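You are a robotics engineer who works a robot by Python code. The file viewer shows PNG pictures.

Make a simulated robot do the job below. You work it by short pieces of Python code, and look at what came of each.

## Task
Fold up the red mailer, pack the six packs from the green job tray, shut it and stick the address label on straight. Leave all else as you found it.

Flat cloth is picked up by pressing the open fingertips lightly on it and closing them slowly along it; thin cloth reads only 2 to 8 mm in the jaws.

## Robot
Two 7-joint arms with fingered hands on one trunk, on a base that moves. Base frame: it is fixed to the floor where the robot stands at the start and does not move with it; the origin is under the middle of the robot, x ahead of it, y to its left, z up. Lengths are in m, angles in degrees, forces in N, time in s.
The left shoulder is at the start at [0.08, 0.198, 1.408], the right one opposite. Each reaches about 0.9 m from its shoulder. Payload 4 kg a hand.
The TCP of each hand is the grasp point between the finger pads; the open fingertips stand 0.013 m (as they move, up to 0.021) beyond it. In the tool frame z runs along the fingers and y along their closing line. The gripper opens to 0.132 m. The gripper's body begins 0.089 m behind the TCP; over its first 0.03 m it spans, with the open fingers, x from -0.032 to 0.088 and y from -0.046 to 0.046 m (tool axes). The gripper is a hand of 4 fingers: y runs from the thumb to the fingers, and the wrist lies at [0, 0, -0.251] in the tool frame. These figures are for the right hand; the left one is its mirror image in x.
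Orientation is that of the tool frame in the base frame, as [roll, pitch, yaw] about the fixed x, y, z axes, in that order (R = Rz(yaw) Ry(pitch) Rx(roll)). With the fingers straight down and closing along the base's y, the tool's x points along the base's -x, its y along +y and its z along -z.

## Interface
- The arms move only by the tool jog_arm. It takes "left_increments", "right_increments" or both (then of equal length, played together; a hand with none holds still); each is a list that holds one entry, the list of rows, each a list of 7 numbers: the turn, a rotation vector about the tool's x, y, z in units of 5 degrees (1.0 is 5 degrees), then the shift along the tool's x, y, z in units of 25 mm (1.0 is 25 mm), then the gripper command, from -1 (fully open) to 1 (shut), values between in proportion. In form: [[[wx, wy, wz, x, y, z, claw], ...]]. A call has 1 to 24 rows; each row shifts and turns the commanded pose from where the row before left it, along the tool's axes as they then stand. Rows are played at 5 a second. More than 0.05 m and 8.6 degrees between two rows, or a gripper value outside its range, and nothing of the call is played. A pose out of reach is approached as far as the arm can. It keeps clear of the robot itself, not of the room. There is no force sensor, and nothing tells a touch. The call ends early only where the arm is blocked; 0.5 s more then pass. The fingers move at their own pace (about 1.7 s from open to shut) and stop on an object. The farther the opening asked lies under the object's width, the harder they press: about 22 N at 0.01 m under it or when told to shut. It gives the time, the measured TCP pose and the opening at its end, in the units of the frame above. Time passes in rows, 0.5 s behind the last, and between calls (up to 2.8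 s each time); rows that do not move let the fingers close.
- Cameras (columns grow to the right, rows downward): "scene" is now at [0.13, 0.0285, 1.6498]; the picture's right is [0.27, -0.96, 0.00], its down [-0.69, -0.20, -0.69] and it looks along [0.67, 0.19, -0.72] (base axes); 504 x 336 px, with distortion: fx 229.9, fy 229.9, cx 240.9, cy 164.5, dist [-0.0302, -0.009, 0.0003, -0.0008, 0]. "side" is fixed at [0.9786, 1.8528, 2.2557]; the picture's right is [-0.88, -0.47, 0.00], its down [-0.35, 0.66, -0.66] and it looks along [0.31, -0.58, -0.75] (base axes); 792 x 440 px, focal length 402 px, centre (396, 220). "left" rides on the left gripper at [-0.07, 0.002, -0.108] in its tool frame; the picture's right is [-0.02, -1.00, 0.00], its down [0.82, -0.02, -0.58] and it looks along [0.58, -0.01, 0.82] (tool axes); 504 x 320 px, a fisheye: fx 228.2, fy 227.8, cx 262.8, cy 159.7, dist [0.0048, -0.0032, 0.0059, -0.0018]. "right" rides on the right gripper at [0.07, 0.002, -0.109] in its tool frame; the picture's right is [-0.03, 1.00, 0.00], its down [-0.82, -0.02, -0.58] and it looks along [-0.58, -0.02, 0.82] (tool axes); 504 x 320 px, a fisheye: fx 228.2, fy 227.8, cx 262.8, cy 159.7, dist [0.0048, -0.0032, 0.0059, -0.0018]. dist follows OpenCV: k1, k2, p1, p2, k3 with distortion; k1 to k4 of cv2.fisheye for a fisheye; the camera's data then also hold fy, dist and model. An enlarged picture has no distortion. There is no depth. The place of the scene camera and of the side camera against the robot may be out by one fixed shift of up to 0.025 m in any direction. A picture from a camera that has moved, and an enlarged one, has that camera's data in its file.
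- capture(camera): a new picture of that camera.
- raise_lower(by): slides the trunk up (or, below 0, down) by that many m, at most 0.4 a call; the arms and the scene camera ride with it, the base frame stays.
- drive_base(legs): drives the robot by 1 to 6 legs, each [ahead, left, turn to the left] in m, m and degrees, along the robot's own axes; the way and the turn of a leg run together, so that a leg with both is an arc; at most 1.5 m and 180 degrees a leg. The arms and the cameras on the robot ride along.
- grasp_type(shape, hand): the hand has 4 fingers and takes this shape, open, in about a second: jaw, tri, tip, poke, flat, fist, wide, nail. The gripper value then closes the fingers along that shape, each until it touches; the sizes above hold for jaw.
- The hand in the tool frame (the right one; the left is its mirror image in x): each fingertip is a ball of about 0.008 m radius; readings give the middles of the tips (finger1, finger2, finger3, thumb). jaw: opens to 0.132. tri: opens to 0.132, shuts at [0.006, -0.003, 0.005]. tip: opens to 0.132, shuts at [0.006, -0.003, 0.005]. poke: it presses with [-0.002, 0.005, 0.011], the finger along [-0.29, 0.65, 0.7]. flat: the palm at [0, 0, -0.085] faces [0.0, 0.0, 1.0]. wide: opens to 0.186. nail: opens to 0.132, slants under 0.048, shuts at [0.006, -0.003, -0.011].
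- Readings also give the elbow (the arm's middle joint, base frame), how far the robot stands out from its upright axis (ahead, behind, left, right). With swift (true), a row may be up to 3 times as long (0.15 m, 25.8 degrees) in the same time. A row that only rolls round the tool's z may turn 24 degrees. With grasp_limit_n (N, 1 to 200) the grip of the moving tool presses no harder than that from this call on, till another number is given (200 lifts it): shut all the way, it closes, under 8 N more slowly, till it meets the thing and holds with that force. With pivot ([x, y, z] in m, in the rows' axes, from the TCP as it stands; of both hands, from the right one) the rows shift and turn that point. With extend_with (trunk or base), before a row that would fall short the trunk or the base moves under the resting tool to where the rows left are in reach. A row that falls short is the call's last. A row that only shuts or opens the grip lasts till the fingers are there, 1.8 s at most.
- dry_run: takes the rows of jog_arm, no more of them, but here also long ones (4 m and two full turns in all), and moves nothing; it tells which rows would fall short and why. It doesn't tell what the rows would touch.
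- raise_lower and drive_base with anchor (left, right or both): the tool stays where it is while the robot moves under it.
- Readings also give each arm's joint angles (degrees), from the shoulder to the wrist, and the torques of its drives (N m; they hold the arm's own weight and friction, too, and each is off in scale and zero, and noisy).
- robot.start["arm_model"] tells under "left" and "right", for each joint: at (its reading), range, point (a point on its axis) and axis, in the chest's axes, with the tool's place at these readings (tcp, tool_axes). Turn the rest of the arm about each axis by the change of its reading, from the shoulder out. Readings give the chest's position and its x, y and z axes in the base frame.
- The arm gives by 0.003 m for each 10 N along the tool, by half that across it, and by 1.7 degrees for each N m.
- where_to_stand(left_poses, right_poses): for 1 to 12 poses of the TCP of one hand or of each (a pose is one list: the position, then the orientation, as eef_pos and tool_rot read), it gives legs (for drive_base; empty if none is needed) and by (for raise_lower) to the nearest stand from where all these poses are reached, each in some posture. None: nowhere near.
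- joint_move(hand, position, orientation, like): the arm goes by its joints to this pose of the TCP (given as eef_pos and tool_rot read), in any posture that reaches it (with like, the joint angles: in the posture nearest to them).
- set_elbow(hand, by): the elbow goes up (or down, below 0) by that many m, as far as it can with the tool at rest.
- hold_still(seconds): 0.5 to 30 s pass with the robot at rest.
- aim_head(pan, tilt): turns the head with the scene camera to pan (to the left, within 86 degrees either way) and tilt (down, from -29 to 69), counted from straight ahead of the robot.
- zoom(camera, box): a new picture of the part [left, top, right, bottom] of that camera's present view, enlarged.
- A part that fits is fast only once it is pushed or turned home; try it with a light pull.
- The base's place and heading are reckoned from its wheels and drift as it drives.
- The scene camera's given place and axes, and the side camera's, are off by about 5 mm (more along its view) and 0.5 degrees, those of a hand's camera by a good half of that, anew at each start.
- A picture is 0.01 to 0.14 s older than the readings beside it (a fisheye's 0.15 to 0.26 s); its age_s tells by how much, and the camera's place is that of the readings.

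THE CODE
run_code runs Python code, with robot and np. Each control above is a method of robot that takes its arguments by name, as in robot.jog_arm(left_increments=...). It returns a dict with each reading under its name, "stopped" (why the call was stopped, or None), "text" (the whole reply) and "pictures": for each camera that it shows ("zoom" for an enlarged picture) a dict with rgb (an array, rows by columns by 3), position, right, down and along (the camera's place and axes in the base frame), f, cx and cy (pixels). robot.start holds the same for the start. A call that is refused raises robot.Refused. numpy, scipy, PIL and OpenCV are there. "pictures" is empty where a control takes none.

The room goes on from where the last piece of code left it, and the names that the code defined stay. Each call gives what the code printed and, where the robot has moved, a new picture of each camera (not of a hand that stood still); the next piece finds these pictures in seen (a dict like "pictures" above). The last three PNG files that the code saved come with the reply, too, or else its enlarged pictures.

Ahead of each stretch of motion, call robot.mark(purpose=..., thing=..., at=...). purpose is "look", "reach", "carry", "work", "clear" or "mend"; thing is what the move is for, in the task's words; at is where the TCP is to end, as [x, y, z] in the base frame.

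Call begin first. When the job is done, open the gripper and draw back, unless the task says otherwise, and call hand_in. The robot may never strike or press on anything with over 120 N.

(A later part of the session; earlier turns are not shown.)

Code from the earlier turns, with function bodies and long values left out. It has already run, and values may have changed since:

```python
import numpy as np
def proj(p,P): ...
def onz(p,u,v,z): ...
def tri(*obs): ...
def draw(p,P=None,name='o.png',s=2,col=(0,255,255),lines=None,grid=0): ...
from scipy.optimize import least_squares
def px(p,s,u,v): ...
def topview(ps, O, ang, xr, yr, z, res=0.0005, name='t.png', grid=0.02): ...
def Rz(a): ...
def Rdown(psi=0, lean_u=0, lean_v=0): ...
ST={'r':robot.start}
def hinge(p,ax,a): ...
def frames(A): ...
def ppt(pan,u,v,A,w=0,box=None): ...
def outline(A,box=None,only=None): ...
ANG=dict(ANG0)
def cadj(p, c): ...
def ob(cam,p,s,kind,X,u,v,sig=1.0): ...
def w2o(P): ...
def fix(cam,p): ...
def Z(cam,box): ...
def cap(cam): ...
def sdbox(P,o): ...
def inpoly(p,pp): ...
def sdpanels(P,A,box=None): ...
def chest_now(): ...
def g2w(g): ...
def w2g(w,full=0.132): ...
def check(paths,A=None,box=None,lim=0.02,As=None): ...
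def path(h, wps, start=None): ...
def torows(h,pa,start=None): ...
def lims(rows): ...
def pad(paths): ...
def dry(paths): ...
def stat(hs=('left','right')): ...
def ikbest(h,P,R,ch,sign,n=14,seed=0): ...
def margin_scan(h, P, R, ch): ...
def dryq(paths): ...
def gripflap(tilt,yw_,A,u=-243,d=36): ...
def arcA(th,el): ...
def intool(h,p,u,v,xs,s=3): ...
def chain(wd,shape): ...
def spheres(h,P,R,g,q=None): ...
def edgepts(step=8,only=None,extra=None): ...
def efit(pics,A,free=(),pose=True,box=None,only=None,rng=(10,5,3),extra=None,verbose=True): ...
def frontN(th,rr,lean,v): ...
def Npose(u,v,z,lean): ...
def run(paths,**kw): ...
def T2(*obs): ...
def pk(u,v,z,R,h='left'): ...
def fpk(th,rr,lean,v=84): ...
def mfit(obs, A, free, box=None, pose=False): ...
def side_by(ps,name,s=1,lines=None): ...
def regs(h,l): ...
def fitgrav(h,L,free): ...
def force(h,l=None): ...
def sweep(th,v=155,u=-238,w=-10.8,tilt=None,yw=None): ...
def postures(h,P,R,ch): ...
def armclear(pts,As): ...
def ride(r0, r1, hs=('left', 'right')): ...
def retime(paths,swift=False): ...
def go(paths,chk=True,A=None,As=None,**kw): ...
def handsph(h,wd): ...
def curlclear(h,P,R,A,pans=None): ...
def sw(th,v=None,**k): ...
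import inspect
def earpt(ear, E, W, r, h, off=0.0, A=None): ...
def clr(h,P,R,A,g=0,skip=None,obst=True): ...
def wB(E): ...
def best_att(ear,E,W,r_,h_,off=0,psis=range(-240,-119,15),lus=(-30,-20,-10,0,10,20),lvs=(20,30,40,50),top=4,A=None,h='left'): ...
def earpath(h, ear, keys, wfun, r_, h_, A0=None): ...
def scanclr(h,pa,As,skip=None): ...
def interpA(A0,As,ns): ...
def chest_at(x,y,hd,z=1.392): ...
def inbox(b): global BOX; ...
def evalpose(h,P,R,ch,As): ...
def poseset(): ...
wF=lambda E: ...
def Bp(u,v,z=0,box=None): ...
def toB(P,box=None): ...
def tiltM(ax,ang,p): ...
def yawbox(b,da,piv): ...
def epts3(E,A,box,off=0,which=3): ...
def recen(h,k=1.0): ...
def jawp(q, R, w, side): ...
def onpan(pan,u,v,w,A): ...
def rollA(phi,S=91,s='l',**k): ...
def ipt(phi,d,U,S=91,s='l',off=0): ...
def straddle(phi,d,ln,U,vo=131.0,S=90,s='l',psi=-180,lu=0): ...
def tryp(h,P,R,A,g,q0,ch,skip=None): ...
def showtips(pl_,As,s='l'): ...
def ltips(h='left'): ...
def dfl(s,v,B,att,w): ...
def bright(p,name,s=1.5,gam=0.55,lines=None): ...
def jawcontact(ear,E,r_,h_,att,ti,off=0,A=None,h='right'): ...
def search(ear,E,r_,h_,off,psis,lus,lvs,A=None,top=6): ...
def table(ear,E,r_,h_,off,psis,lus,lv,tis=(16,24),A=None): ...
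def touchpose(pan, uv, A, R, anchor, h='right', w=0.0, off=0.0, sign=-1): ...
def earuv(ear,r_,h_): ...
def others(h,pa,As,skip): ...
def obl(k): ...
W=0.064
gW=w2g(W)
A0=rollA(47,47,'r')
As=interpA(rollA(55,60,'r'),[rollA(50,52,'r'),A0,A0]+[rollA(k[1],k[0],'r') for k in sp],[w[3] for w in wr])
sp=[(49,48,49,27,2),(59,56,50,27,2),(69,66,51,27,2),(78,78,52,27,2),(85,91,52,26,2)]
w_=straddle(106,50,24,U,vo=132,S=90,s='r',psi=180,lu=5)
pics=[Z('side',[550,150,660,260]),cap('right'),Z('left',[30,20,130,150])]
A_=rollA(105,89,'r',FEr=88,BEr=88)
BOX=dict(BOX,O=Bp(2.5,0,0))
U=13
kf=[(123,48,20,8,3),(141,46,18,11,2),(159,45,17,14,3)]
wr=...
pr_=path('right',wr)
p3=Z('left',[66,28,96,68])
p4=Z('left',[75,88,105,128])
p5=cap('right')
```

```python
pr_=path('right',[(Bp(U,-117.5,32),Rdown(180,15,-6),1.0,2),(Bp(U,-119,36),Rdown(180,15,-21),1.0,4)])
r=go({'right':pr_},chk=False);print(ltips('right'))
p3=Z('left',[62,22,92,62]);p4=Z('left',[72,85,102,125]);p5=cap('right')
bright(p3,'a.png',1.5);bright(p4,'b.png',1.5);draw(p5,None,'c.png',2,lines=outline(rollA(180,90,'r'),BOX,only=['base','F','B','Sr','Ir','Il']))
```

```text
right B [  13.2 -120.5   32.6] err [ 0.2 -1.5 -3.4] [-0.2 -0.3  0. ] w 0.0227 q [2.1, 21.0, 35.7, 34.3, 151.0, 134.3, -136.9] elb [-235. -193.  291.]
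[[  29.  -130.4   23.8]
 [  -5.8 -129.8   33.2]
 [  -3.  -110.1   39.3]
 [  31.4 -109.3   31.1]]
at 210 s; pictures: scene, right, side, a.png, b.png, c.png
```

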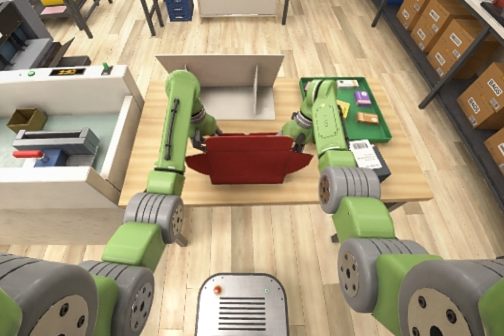

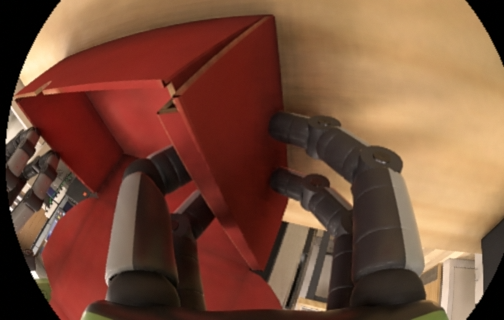

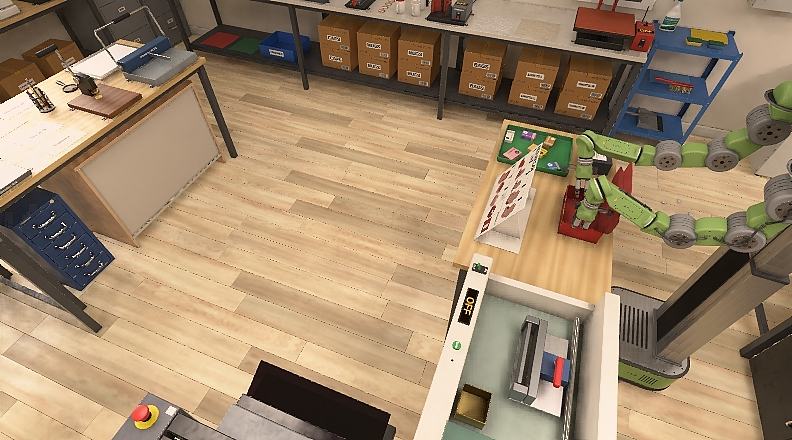

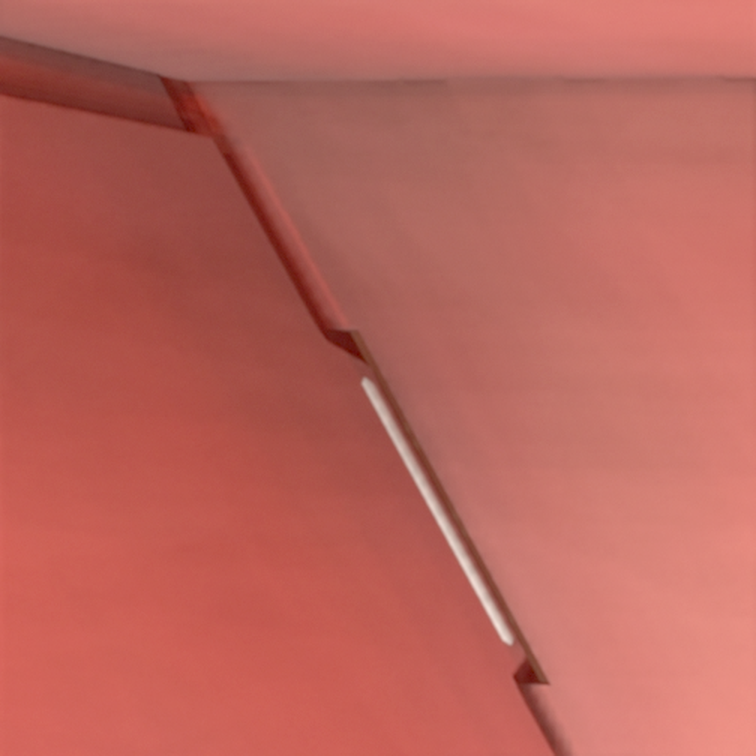

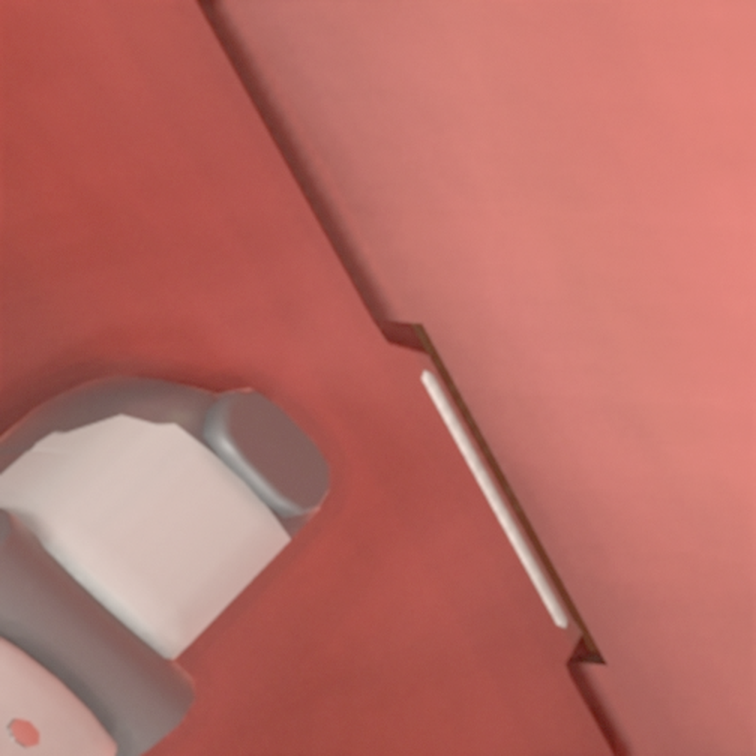

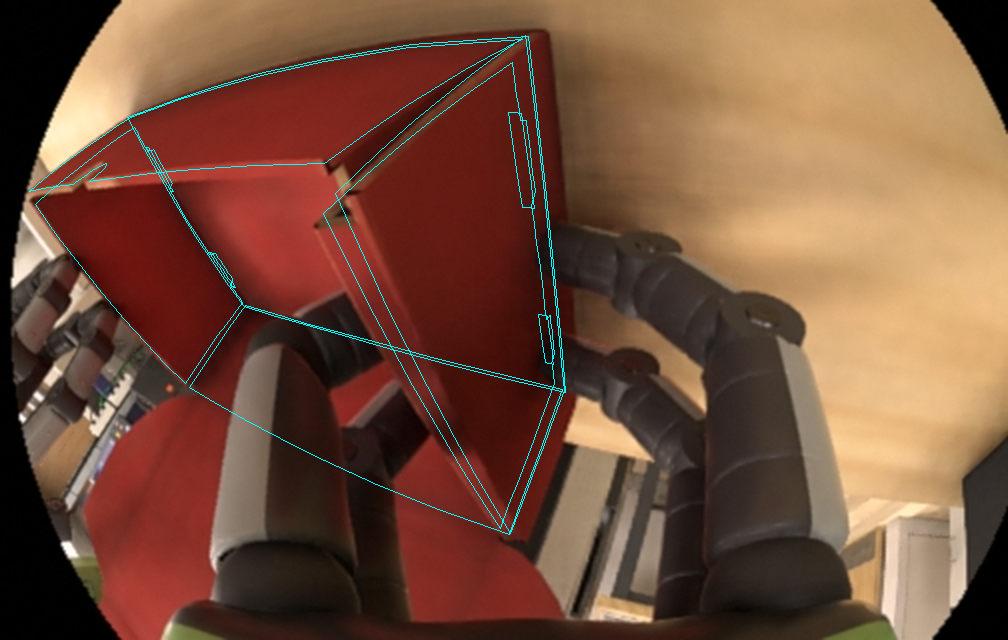

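```python
pr_=path('right',[(Bp(U-1,-119,27),Rdown(180,15,-18),1.0,2),(Bp(U-2,-119,23),Rdown(180,16,-5),1.0,4)])
r=go({'right':pr_},chk=False);print(ltips('right'))
p3=Z('left',[62,22,92,62]);p4=Z('left',[72,85,102,125]);p5=cap('right')
bright(p3,'a.png',1.5);bright(p4,'b.png',1.5);draw(p5,None,'c.png',2,lines=outline(rollA(180,90,'r'),BOX,only=['base','F','B','Sr','Ir','Il']))
```

```text
right B [  14.4 -120.9   28.2] err [ 3.4 -1.9  5.2] [ 0.2 -0.9 -0.2] w 0.0232 q [-5.2, 22.9, 36.8, 31.3, 137.0, 133.8, -133.6] elb [-223. -168.  299.]
[[  30.9 -131.8   22. ]
 [  -3.9 -131.    31.5]
 [  -3.1 -112.2   34. ]
 [  31.9 -110.6   24.2]]
at 212 s; pictures: scene, right, side, a.png, b.png, c.png
```

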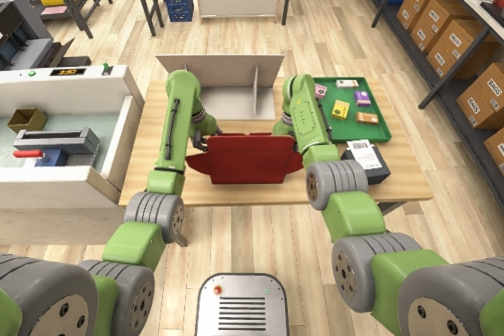

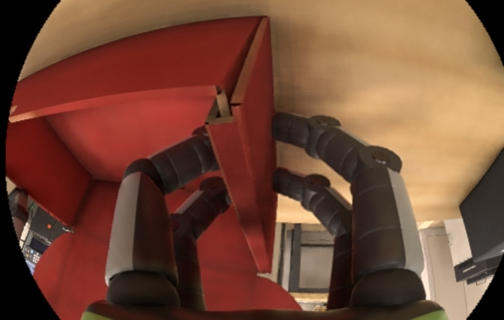

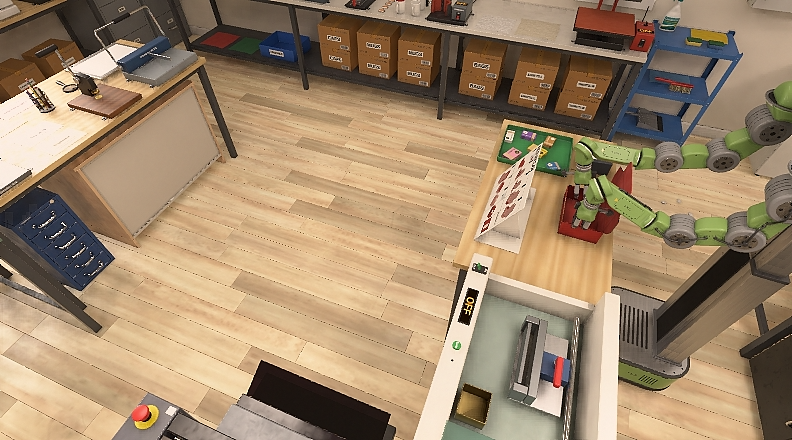

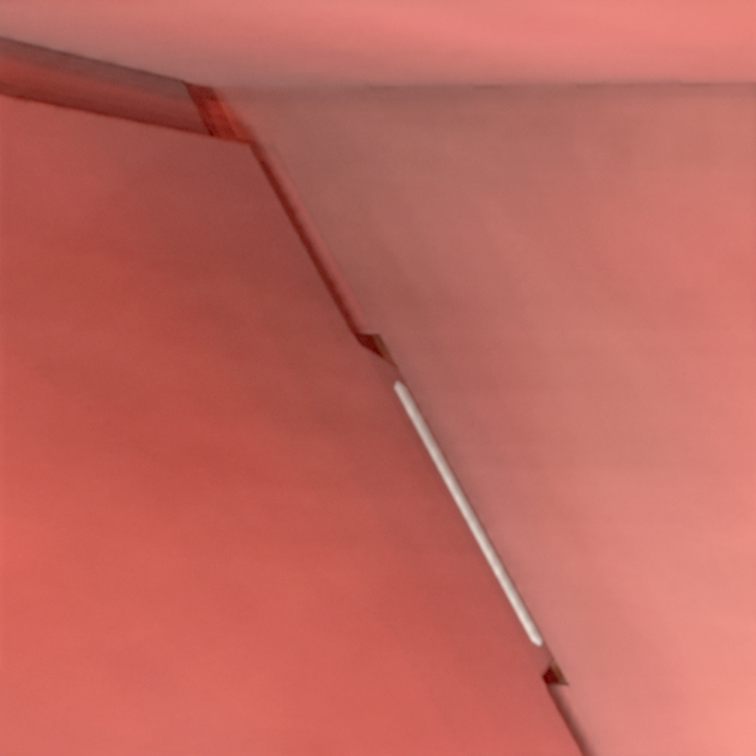

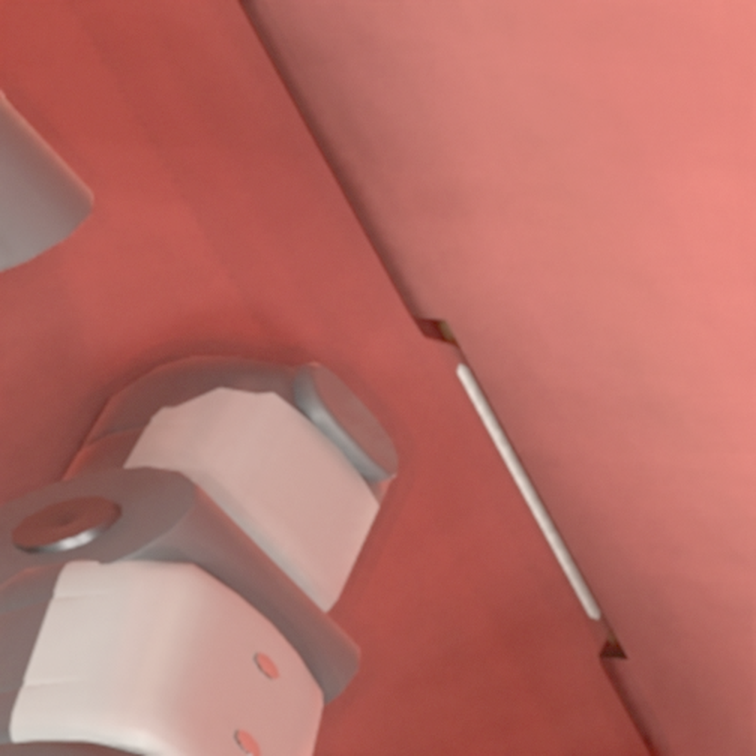

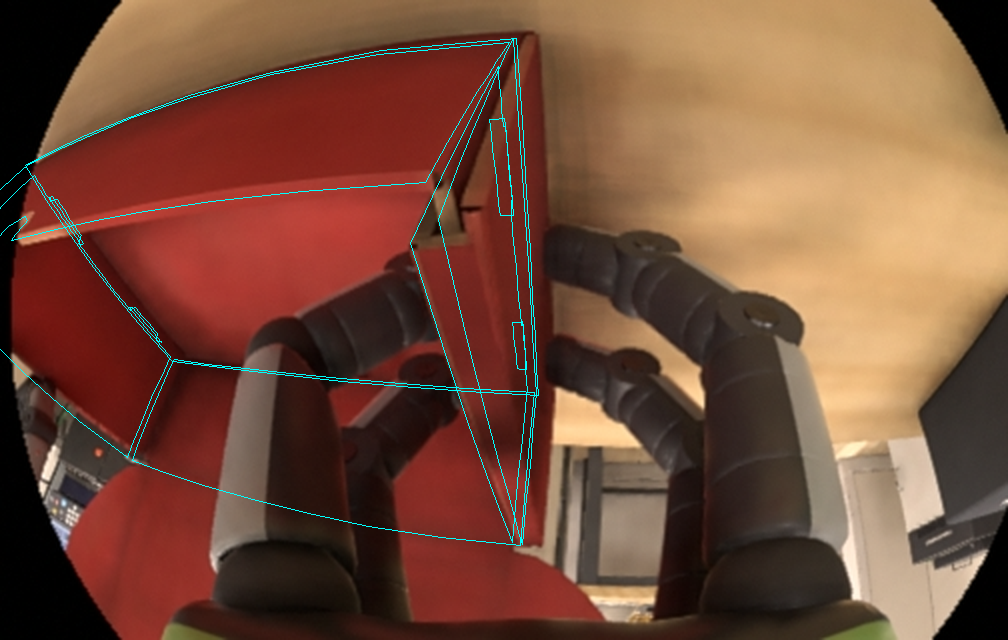

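```python
pr_=path('right',[(Bp(U,-119.5,29),Rdown(180,15,-6),1.0,1),(Bp(U,-120,34),Rdown(180,14,-6),w2g(0.04),1),(Bp(U-1,-120,44),Rdown(180,13,-7),w2g(0.04),2)])
r=go({'right':pr_},chk=False);print(ltips('right'))
p3=Z('left',[62,22,92,62]);p4=Z('left',[72,85,102,125]);p5=Z('right',[190,60,320,200])
bright(p3,'a.png',1.5);bright(p4,'b.png',1.5);draw(p5,None,'c.png',1.5,lines=outline(rollA(180,90,'r'),BOX,only=['Rr']))
```

```text
right B [  12.2 -121.    41.9] err [ 0.2 -1.  -2.1] [ 0.2 -0.3 -0.1] w 0.0389 q [-4.3, 17.5, 42.5, 34.9, 136.8, 136.3, -135.6] elb [-240. -169.  297.]
[[  28.1 -142.9   31.9]
 [  -6.  -143.8   39.5]
 [  -4.6  -96.5   45.2]
 [  29.6  -95.2   37.6]]
at 213 s; pictures: scene, right, side, a.png, b.png, c.png
```

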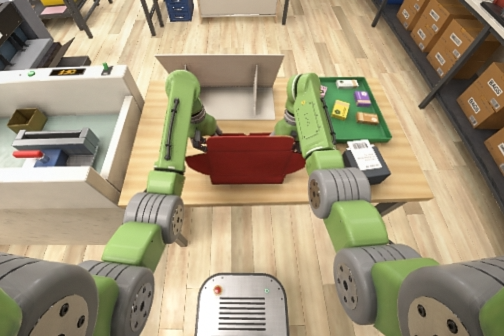

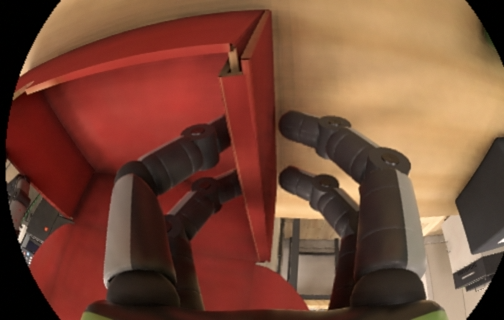

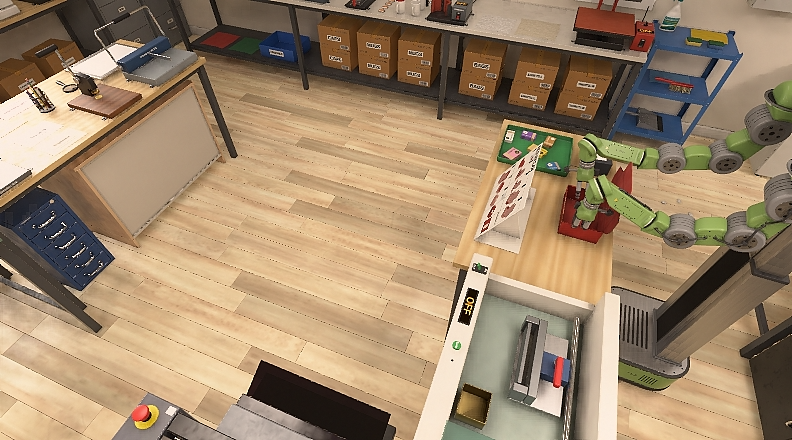

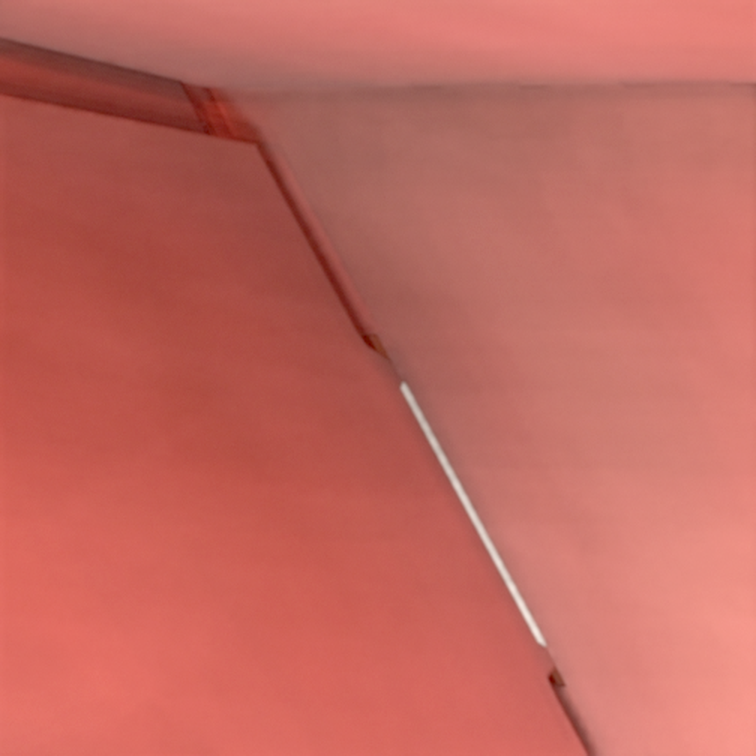

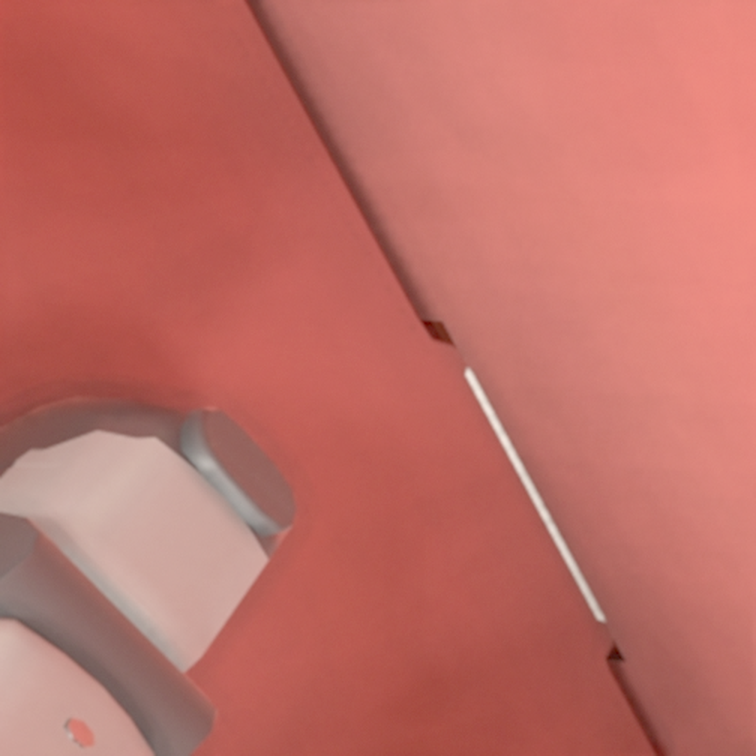

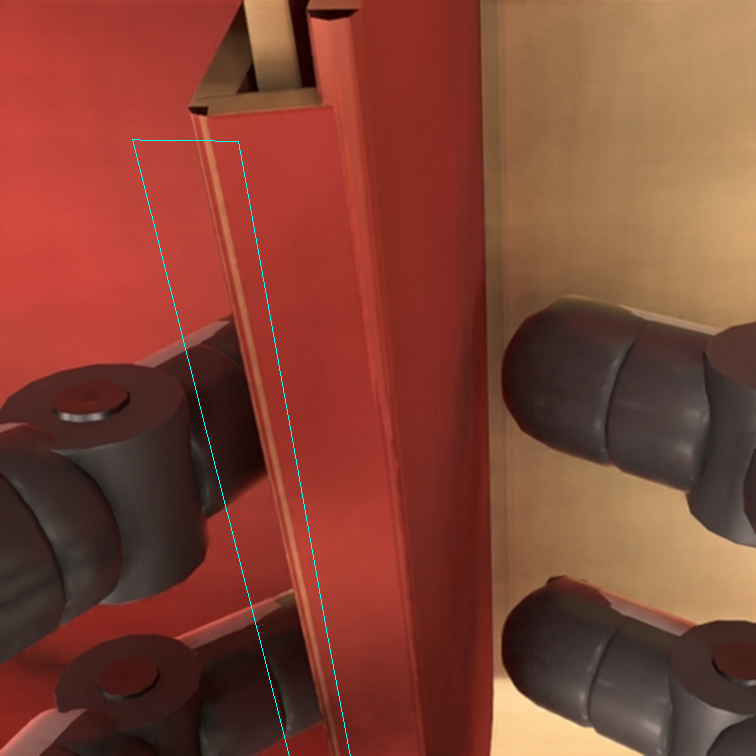

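```python
recen('right');Rr=Rdown(180,2,-8)
pr_=path('right',[(Bp(8,-123,94),Rdown(180,6,-8),w2g(0.03),3),(Bp(3,-127,100),Rr,w2g(0.0),2),(Bp(3,-127,90),Rr,1.0,2),(Bp(3,-126,77),Rr,1.0,2),(Bp(3,-123.5,65),Rdown(180,2,-6),1.0,3)])
robot.mark(purpose='work',thing='red mailer: press the top of the right wall down',at=[float(x) for x in Bp(3,-124,85)])
r=go({'right':pr_},chk=False);print(ltips('right'))
p3=Z('left',[62,22,92,62]);p4=Z('left',[72,85,102,125]);p5=Z('right',[190,60,320,200])
bright(p3,'a.png',1.5);bright(p4,'b.png',1.5);draw(p5,None,'c.png',1.5)
```

```text
right B [   4.2 -123.2   83.6] err [ 1.2  0.3 18.6] [ 0.5 -0.9 -0. ] w 0.0006 q [-4.8, 1.1, 55.7, 49.7, 135.2, 136.8, -135.8] elb [-289. -170.  278.]
[[  21.7 -129.5   78.6]
 [ -13.8 -127.4   79.1]
 [ -14.5 -114.3   80. ]
 [  21.9 -116.    78.5]]
at 216 s; pictures: scene, right, side, a.png, b.png, c.png
```

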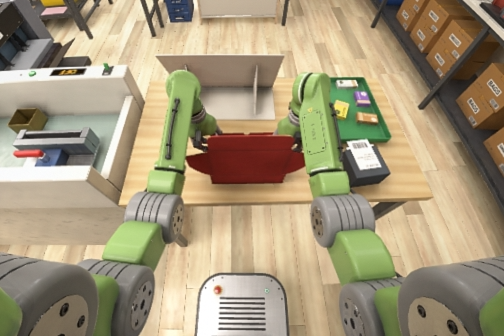

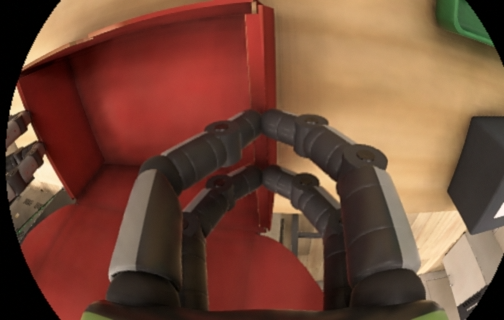

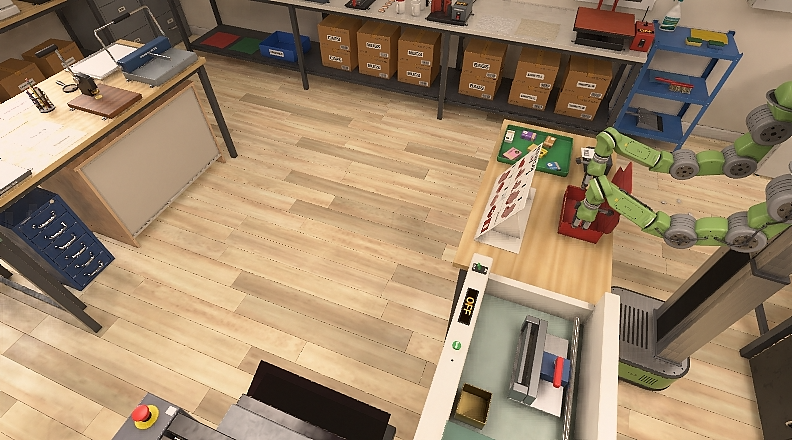

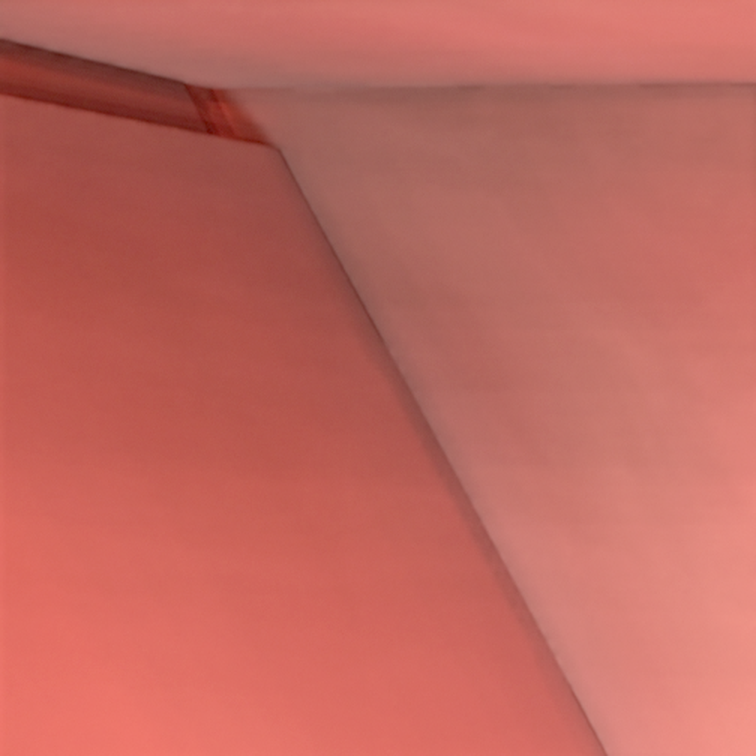

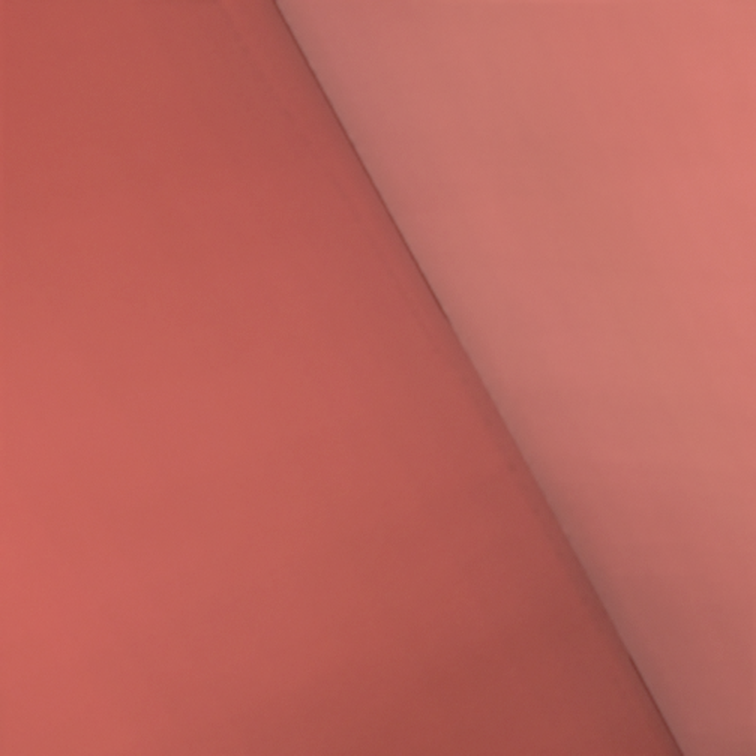

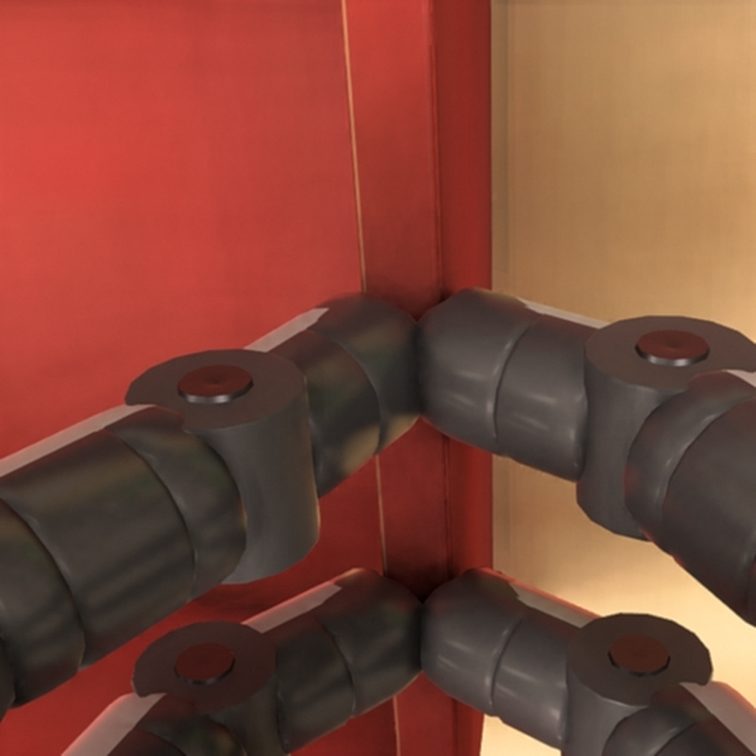

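```python
ANG.update(Sr=90,R1r=90,R2r=90,FEr=90,BEr=90,R1l=90,R2l=90)
pS=Z('side',[495,128,575,180]);draw(pS,None,'a.png',2)
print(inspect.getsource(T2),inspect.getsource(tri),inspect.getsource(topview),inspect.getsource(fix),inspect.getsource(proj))
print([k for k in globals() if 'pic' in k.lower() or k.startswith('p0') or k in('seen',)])
print(robot.start['pictures'].keys())
```

```text
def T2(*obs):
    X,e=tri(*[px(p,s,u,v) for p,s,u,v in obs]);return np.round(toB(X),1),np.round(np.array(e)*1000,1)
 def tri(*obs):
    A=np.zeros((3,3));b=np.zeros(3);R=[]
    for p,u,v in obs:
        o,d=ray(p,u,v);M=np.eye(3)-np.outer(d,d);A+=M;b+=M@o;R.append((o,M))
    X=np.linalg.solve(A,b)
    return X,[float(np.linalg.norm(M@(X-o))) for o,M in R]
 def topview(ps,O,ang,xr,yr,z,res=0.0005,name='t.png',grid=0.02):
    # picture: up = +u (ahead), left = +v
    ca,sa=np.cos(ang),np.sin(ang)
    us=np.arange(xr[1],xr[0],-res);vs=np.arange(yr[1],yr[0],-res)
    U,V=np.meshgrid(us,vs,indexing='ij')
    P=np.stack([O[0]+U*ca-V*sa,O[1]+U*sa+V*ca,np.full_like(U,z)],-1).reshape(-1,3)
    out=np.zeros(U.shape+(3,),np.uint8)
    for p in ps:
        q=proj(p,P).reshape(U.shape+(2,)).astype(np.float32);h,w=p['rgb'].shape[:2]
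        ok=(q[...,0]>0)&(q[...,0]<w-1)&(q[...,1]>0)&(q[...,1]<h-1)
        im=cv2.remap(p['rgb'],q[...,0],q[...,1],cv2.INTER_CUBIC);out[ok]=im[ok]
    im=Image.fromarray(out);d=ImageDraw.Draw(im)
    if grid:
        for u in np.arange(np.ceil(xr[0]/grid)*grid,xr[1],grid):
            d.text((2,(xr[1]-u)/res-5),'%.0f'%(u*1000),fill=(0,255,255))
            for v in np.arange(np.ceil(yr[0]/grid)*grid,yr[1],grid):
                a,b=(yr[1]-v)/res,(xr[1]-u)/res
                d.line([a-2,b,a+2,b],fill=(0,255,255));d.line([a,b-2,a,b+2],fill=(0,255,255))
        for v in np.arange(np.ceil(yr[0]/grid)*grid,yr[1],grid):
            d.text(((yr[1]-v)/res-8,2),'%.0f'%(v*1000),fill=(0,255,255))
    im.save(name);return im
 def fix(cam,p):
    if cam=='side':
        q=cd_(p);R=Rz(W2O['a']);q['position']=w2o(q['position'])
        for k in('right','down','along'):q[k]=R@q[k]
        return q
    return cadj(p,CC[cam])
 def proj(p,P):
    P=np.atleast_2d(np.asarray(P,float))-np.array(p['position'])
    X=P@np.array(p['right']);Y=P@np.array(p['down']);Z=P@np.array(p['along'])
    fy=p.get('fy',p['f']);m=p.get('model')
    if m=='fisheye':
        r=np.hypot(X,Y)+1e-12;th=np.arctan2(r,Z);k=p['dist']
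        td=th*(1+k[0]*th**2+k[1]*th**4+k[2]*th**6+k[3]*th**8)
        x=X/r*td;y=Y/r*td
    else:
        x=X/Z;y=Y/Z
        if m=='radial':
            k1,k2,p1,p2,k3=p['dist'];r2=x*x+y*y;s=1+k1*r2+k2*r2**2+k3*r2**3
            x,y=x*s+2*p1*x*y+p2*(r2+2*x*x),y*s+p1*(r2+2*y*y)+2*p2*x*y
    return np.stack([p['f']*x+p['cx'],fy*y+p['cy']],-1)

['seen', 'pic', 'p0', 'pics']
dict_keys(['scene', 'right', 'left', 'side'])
at 216 s; pictures: a.png
```

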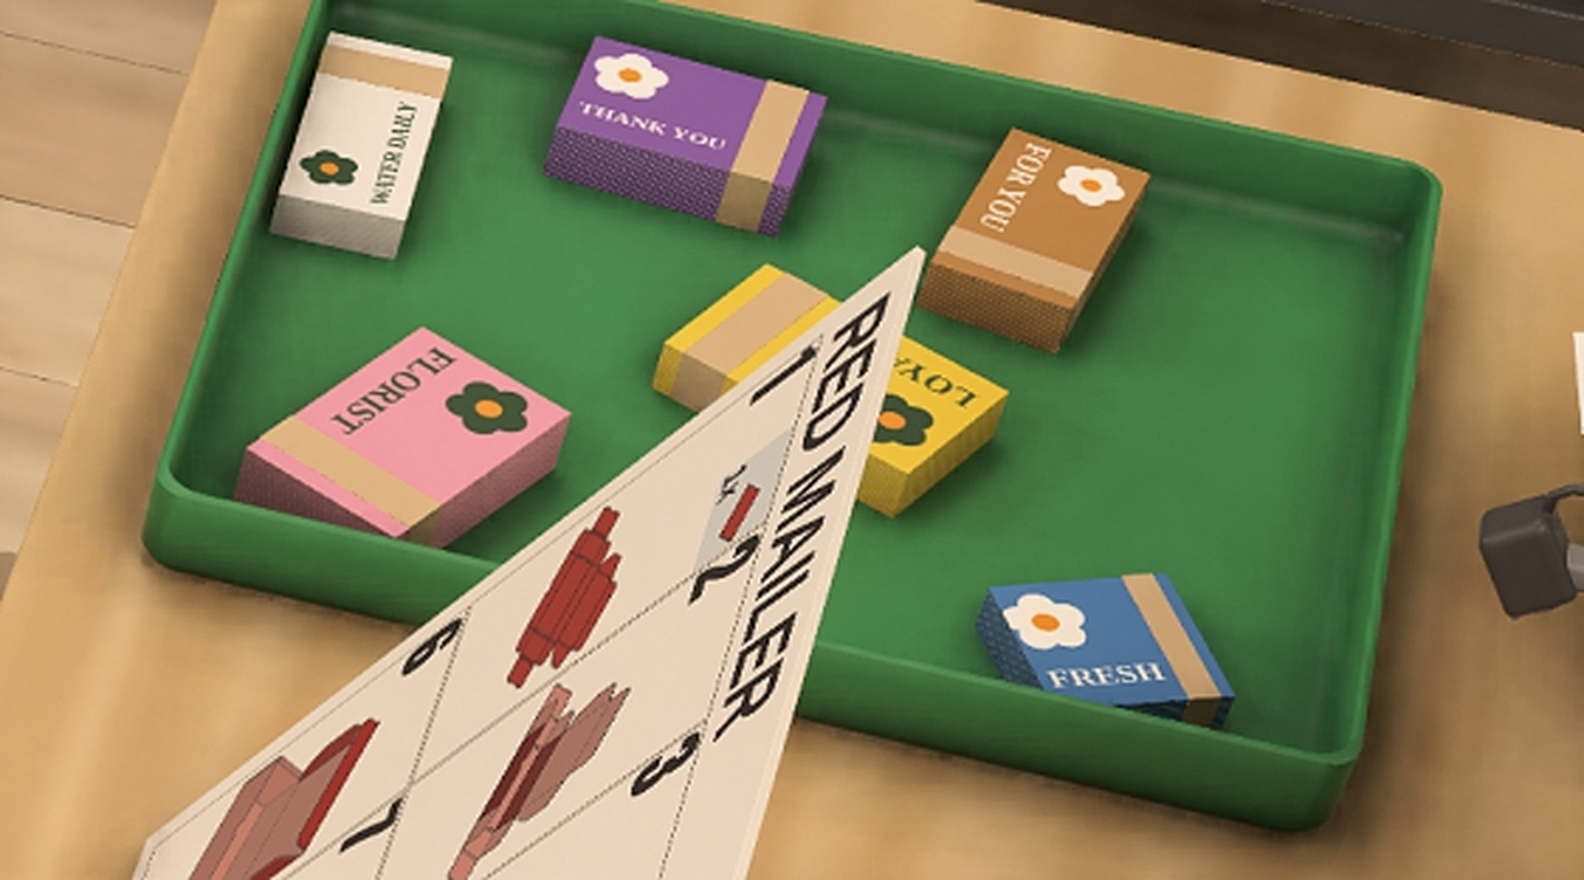

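```python
ZF=0.8835
PC={'white':([(329,33),(453,58),(406,223),(280,196)],{3:(270,232),2:(394,259)}),
'purple':([(596,37),(827,97),(791,185),(557,124)],{3:(544,174),2:(775,235)}),
'brown':([(1012,128),(1149,174),(1071,312),(931,264)],{3:(918,303),2:(1057,352)}),
'pink':([(421,327),(571,411),(401,537),(247,449)],{1:(555,467),3:(234,499)}),
'yellow':([(768,264),(1008,391),(904,474),(663,345)],{3:(652,386),2:(892,517),1:(996,433)}),
'blue':([(989,587),(1164,573),(1235,698),None],{0:(976,626)})}
SG=np.array([[1,1],[1,-1],[-1,-1],[-1,1]])*0.5
def cub(k,zf=None):
    zf=k.get('z',ZF) if zf is None else zf
    xy=np.array([k['x'],k['y']])+(SG*[k['a'],k['b']])@Rz(k['t'])[:2,:2].T
    return np.c_[xy,np.full(4,zf+k['h'])],np.c_[xy,np.full(4,zf)]
def cubl(k):
    T,B=cub(k);return [list(T)+[T[0]],list(B)+[B[0]]]+[[T[i],B[i]] for i in range(4)]
PK_={}
for nm,(top,bot) in PC.items():
    pts=[None if c is None else onz(*px(pS,2,*c),ZF+0.025) for c in top]
    best=None
    for sg in(1,-1):
        e1=pts[1]-pts[2];e2=pts[0]-pts[1];c=(pts[0]+pts[2])/2
        x0=[c[0],c[1],np.degrees(np.arctan2(e1[1],e1[0])),np.linalg.norm(e1),sg*np.linalg.norm(e2),0.025]
        def res(x):
            T,B=cub(dict(zip('x y t a b h'.split(),x)))
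            return np.concatenate([proj(pS,T[i])[0]-px(pS,2,*c)[1:] for i,c in enumerate(top) if c]+[proj(pS,B[i])[0]-px(pS,2,*c)[1:] for i,c in bot.items()])
        s=least_squares(res,x0,x_scale=[.01,.01,10,.01,.01,.01])
        if best is None or s.cost<best.cost:best=s
    k=dict(zip('x y t a b h'.split(),best.x));k['a'],k['b']=abs(k['a']),abs(k['b'])
    if k['a']<k['b']:k['a'],k['b']=k['b'],k['a'];k['t']+=90
    k['t']=(k['t']+90)%180-90;PK_[nm]=k;print(nm,{a:round(b*(1 if a=='t' else 1000),1) for a,b in k.items()},np.round(np.abs(best.fun).max(),1))
for c in((1436,178),(1358,760),(163,487)):print(np.round(onz(*px(pS,2,*c),0.917),3))
p2=Z('scene',[290,65,410,160]);draw(p2,None,'b.png',2,lines=sum([cubl(k) for k in PK_.values()],[]))
```

```text
white {'x': 1262.8, 'y': -0.1, 't': -82.3, 'a': 90.7, 'b': 39.8, 'h': 14.4} 0.7
purple {'x': 1172.0, 'y': -49.3, 't': 2.5, 'a': 74.5, 'b': 50.5, 'h': 19.7} 0.3
brown {'x': 1059.8, 'y': -51.3, 't': 86.4, 'a': 80.9, 'b': 44.6, 'h': 15.6} 0.6
pink {'x': 1203.8, 'y': 148.3, 't': 70.4, 'a': 85.7, 'b': 56.7, 'h': 20.9} 0.8
yellow {'x': 1097.5, 'y': 52.6, 't': -18.2, 'a': 86.6, 'b': 57.1, 'h': 16.2} 0.8
blue {'x': 991.5, 'y': 139.3, 't': -55.6, 'a': 56.1, 'b': 54.0, 'h': 15.2} 0.3
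[ 0.954 -0.104  0.917]
[0.916 0.181 0.917]
[1.259 0.224 0.917]
at 216 s; pictures: b.png
```

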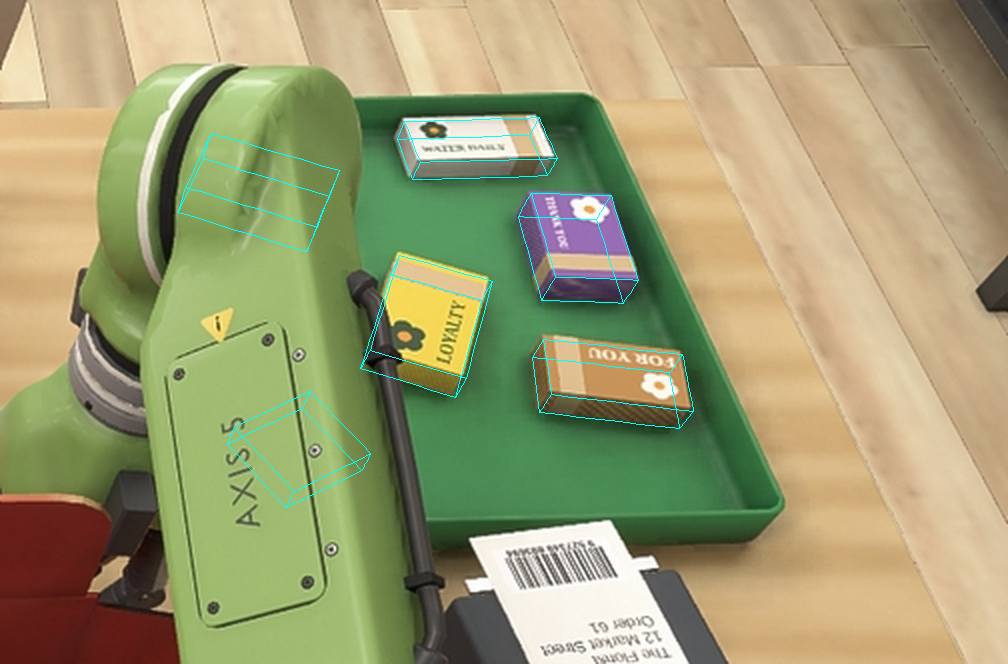

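```python
p3=Z('side',[560,120,792,400]);draw(p3,None,'a.png',2)
p4=Z('scene',[100,180,450,336]);draw(p4,None,'b.png',2)
print('NR',tri(px(pS,2,1433,180),px(p2,2,777,506)))
for c in((592,97),(777,506),(360,99),(430,519)):print(np.round(onz(*px(p2,2,*c),0.917),4))
for c in((585,133),(742,505)):print('floor',np.round(onz(*px(p2,2,*c),ZF),4))
print(ST['r']['stands out'],ST['r']['robot x, y, heading'],ST['r']['chest position'])
```

```text
NR (array([ 0.9554, -0.1104,  0.913 ]), [0.0013374161095499515, 0.0013374161095500178])
[ 1.288  -0.0681  0.917 ]
[ 0.9534 -0.1088  0.917 ]
[1.2717 0.084  0.917 ]
[0.9264 0.0815 0.917 ]
floor [ 1.2947 -0.0798  0.8835]
floor [ 0.9804 -0.114   0.8835]
[0.633, 0.275, 0.275, 0.275] [0.2789, 0.3875, 5.0] [0.2743, 0.3858, 1.389]
at 216 s; pictures: a.png, b.png
```

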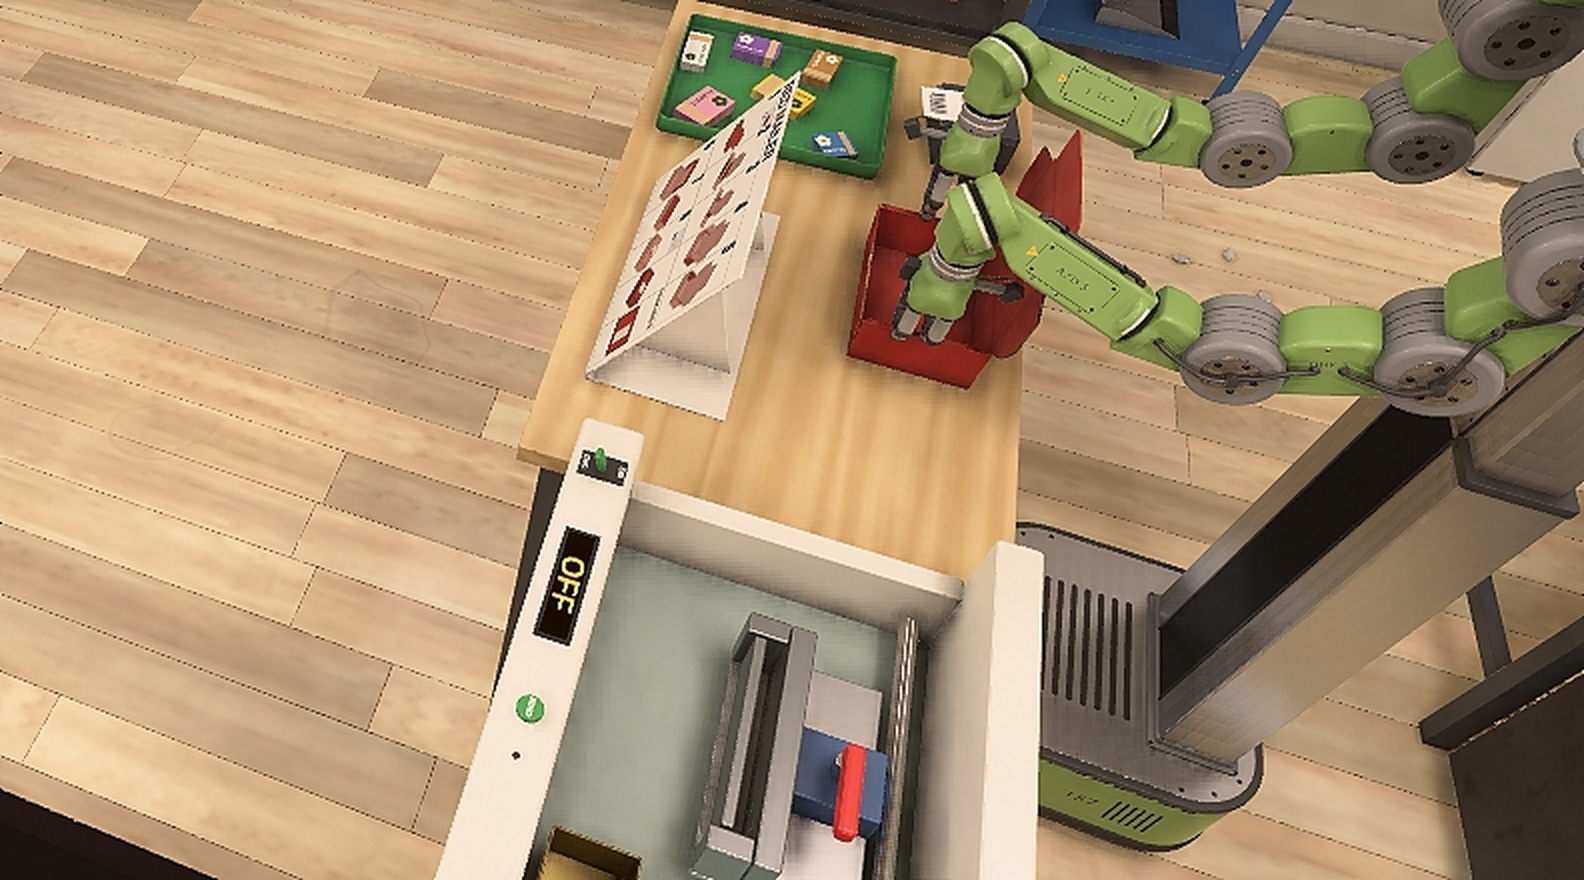

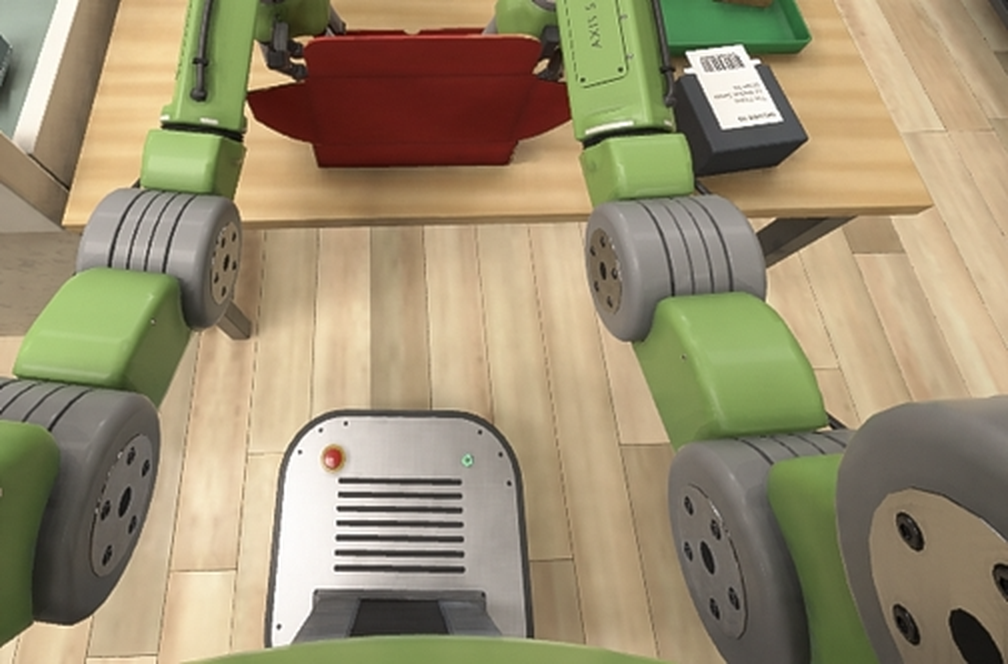

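```python
ZR=0.913
W_={'R':[onz(*px(p2,2,*c),ZR) for c in((652,228),(742,425))]+[onz(*px(pS,2,*c),ZR) for c in((700,27),(1300,137))],'Fa':[onz(*px(p2,2,*c),ZR) for c in((450,96),(560,95))]+[onz(*px(pS,2,*c),ZR) for c in((240,228),(283,95))],
'N':[onz(*px(p2,2,*c),ZR) for c in((500,519),(700,512))]+[onz(*px(pS,2,*c),ZR) for c in((1420,300),(1380,620))],'L':[onz(*px(pS,2,*c),ZR) for c in((300,522),(1100,711))]}
for k,v in W_.items():print(k,np.round(np.array(v)@Rz(7.0)*1000)[:,:2].tolist())
```

```text
R [[1153.0, -228.0], [994.0, -229.0], [1162.0, -223.0], [976.0, -232.0]]
Fa [[1279.0, -134.0], [1278.0, -207.0], [1280.0, -68.0], [1280.0, -140.0]]
N [[931.0, -73.0], [933.0, -184.0], [933.0, -161.0], [930.0, -2.0]]
L [[1236.0, 66.0], [1002.0, 67.0]]
at 216 s; pictures: none, as the robot has not moved
```

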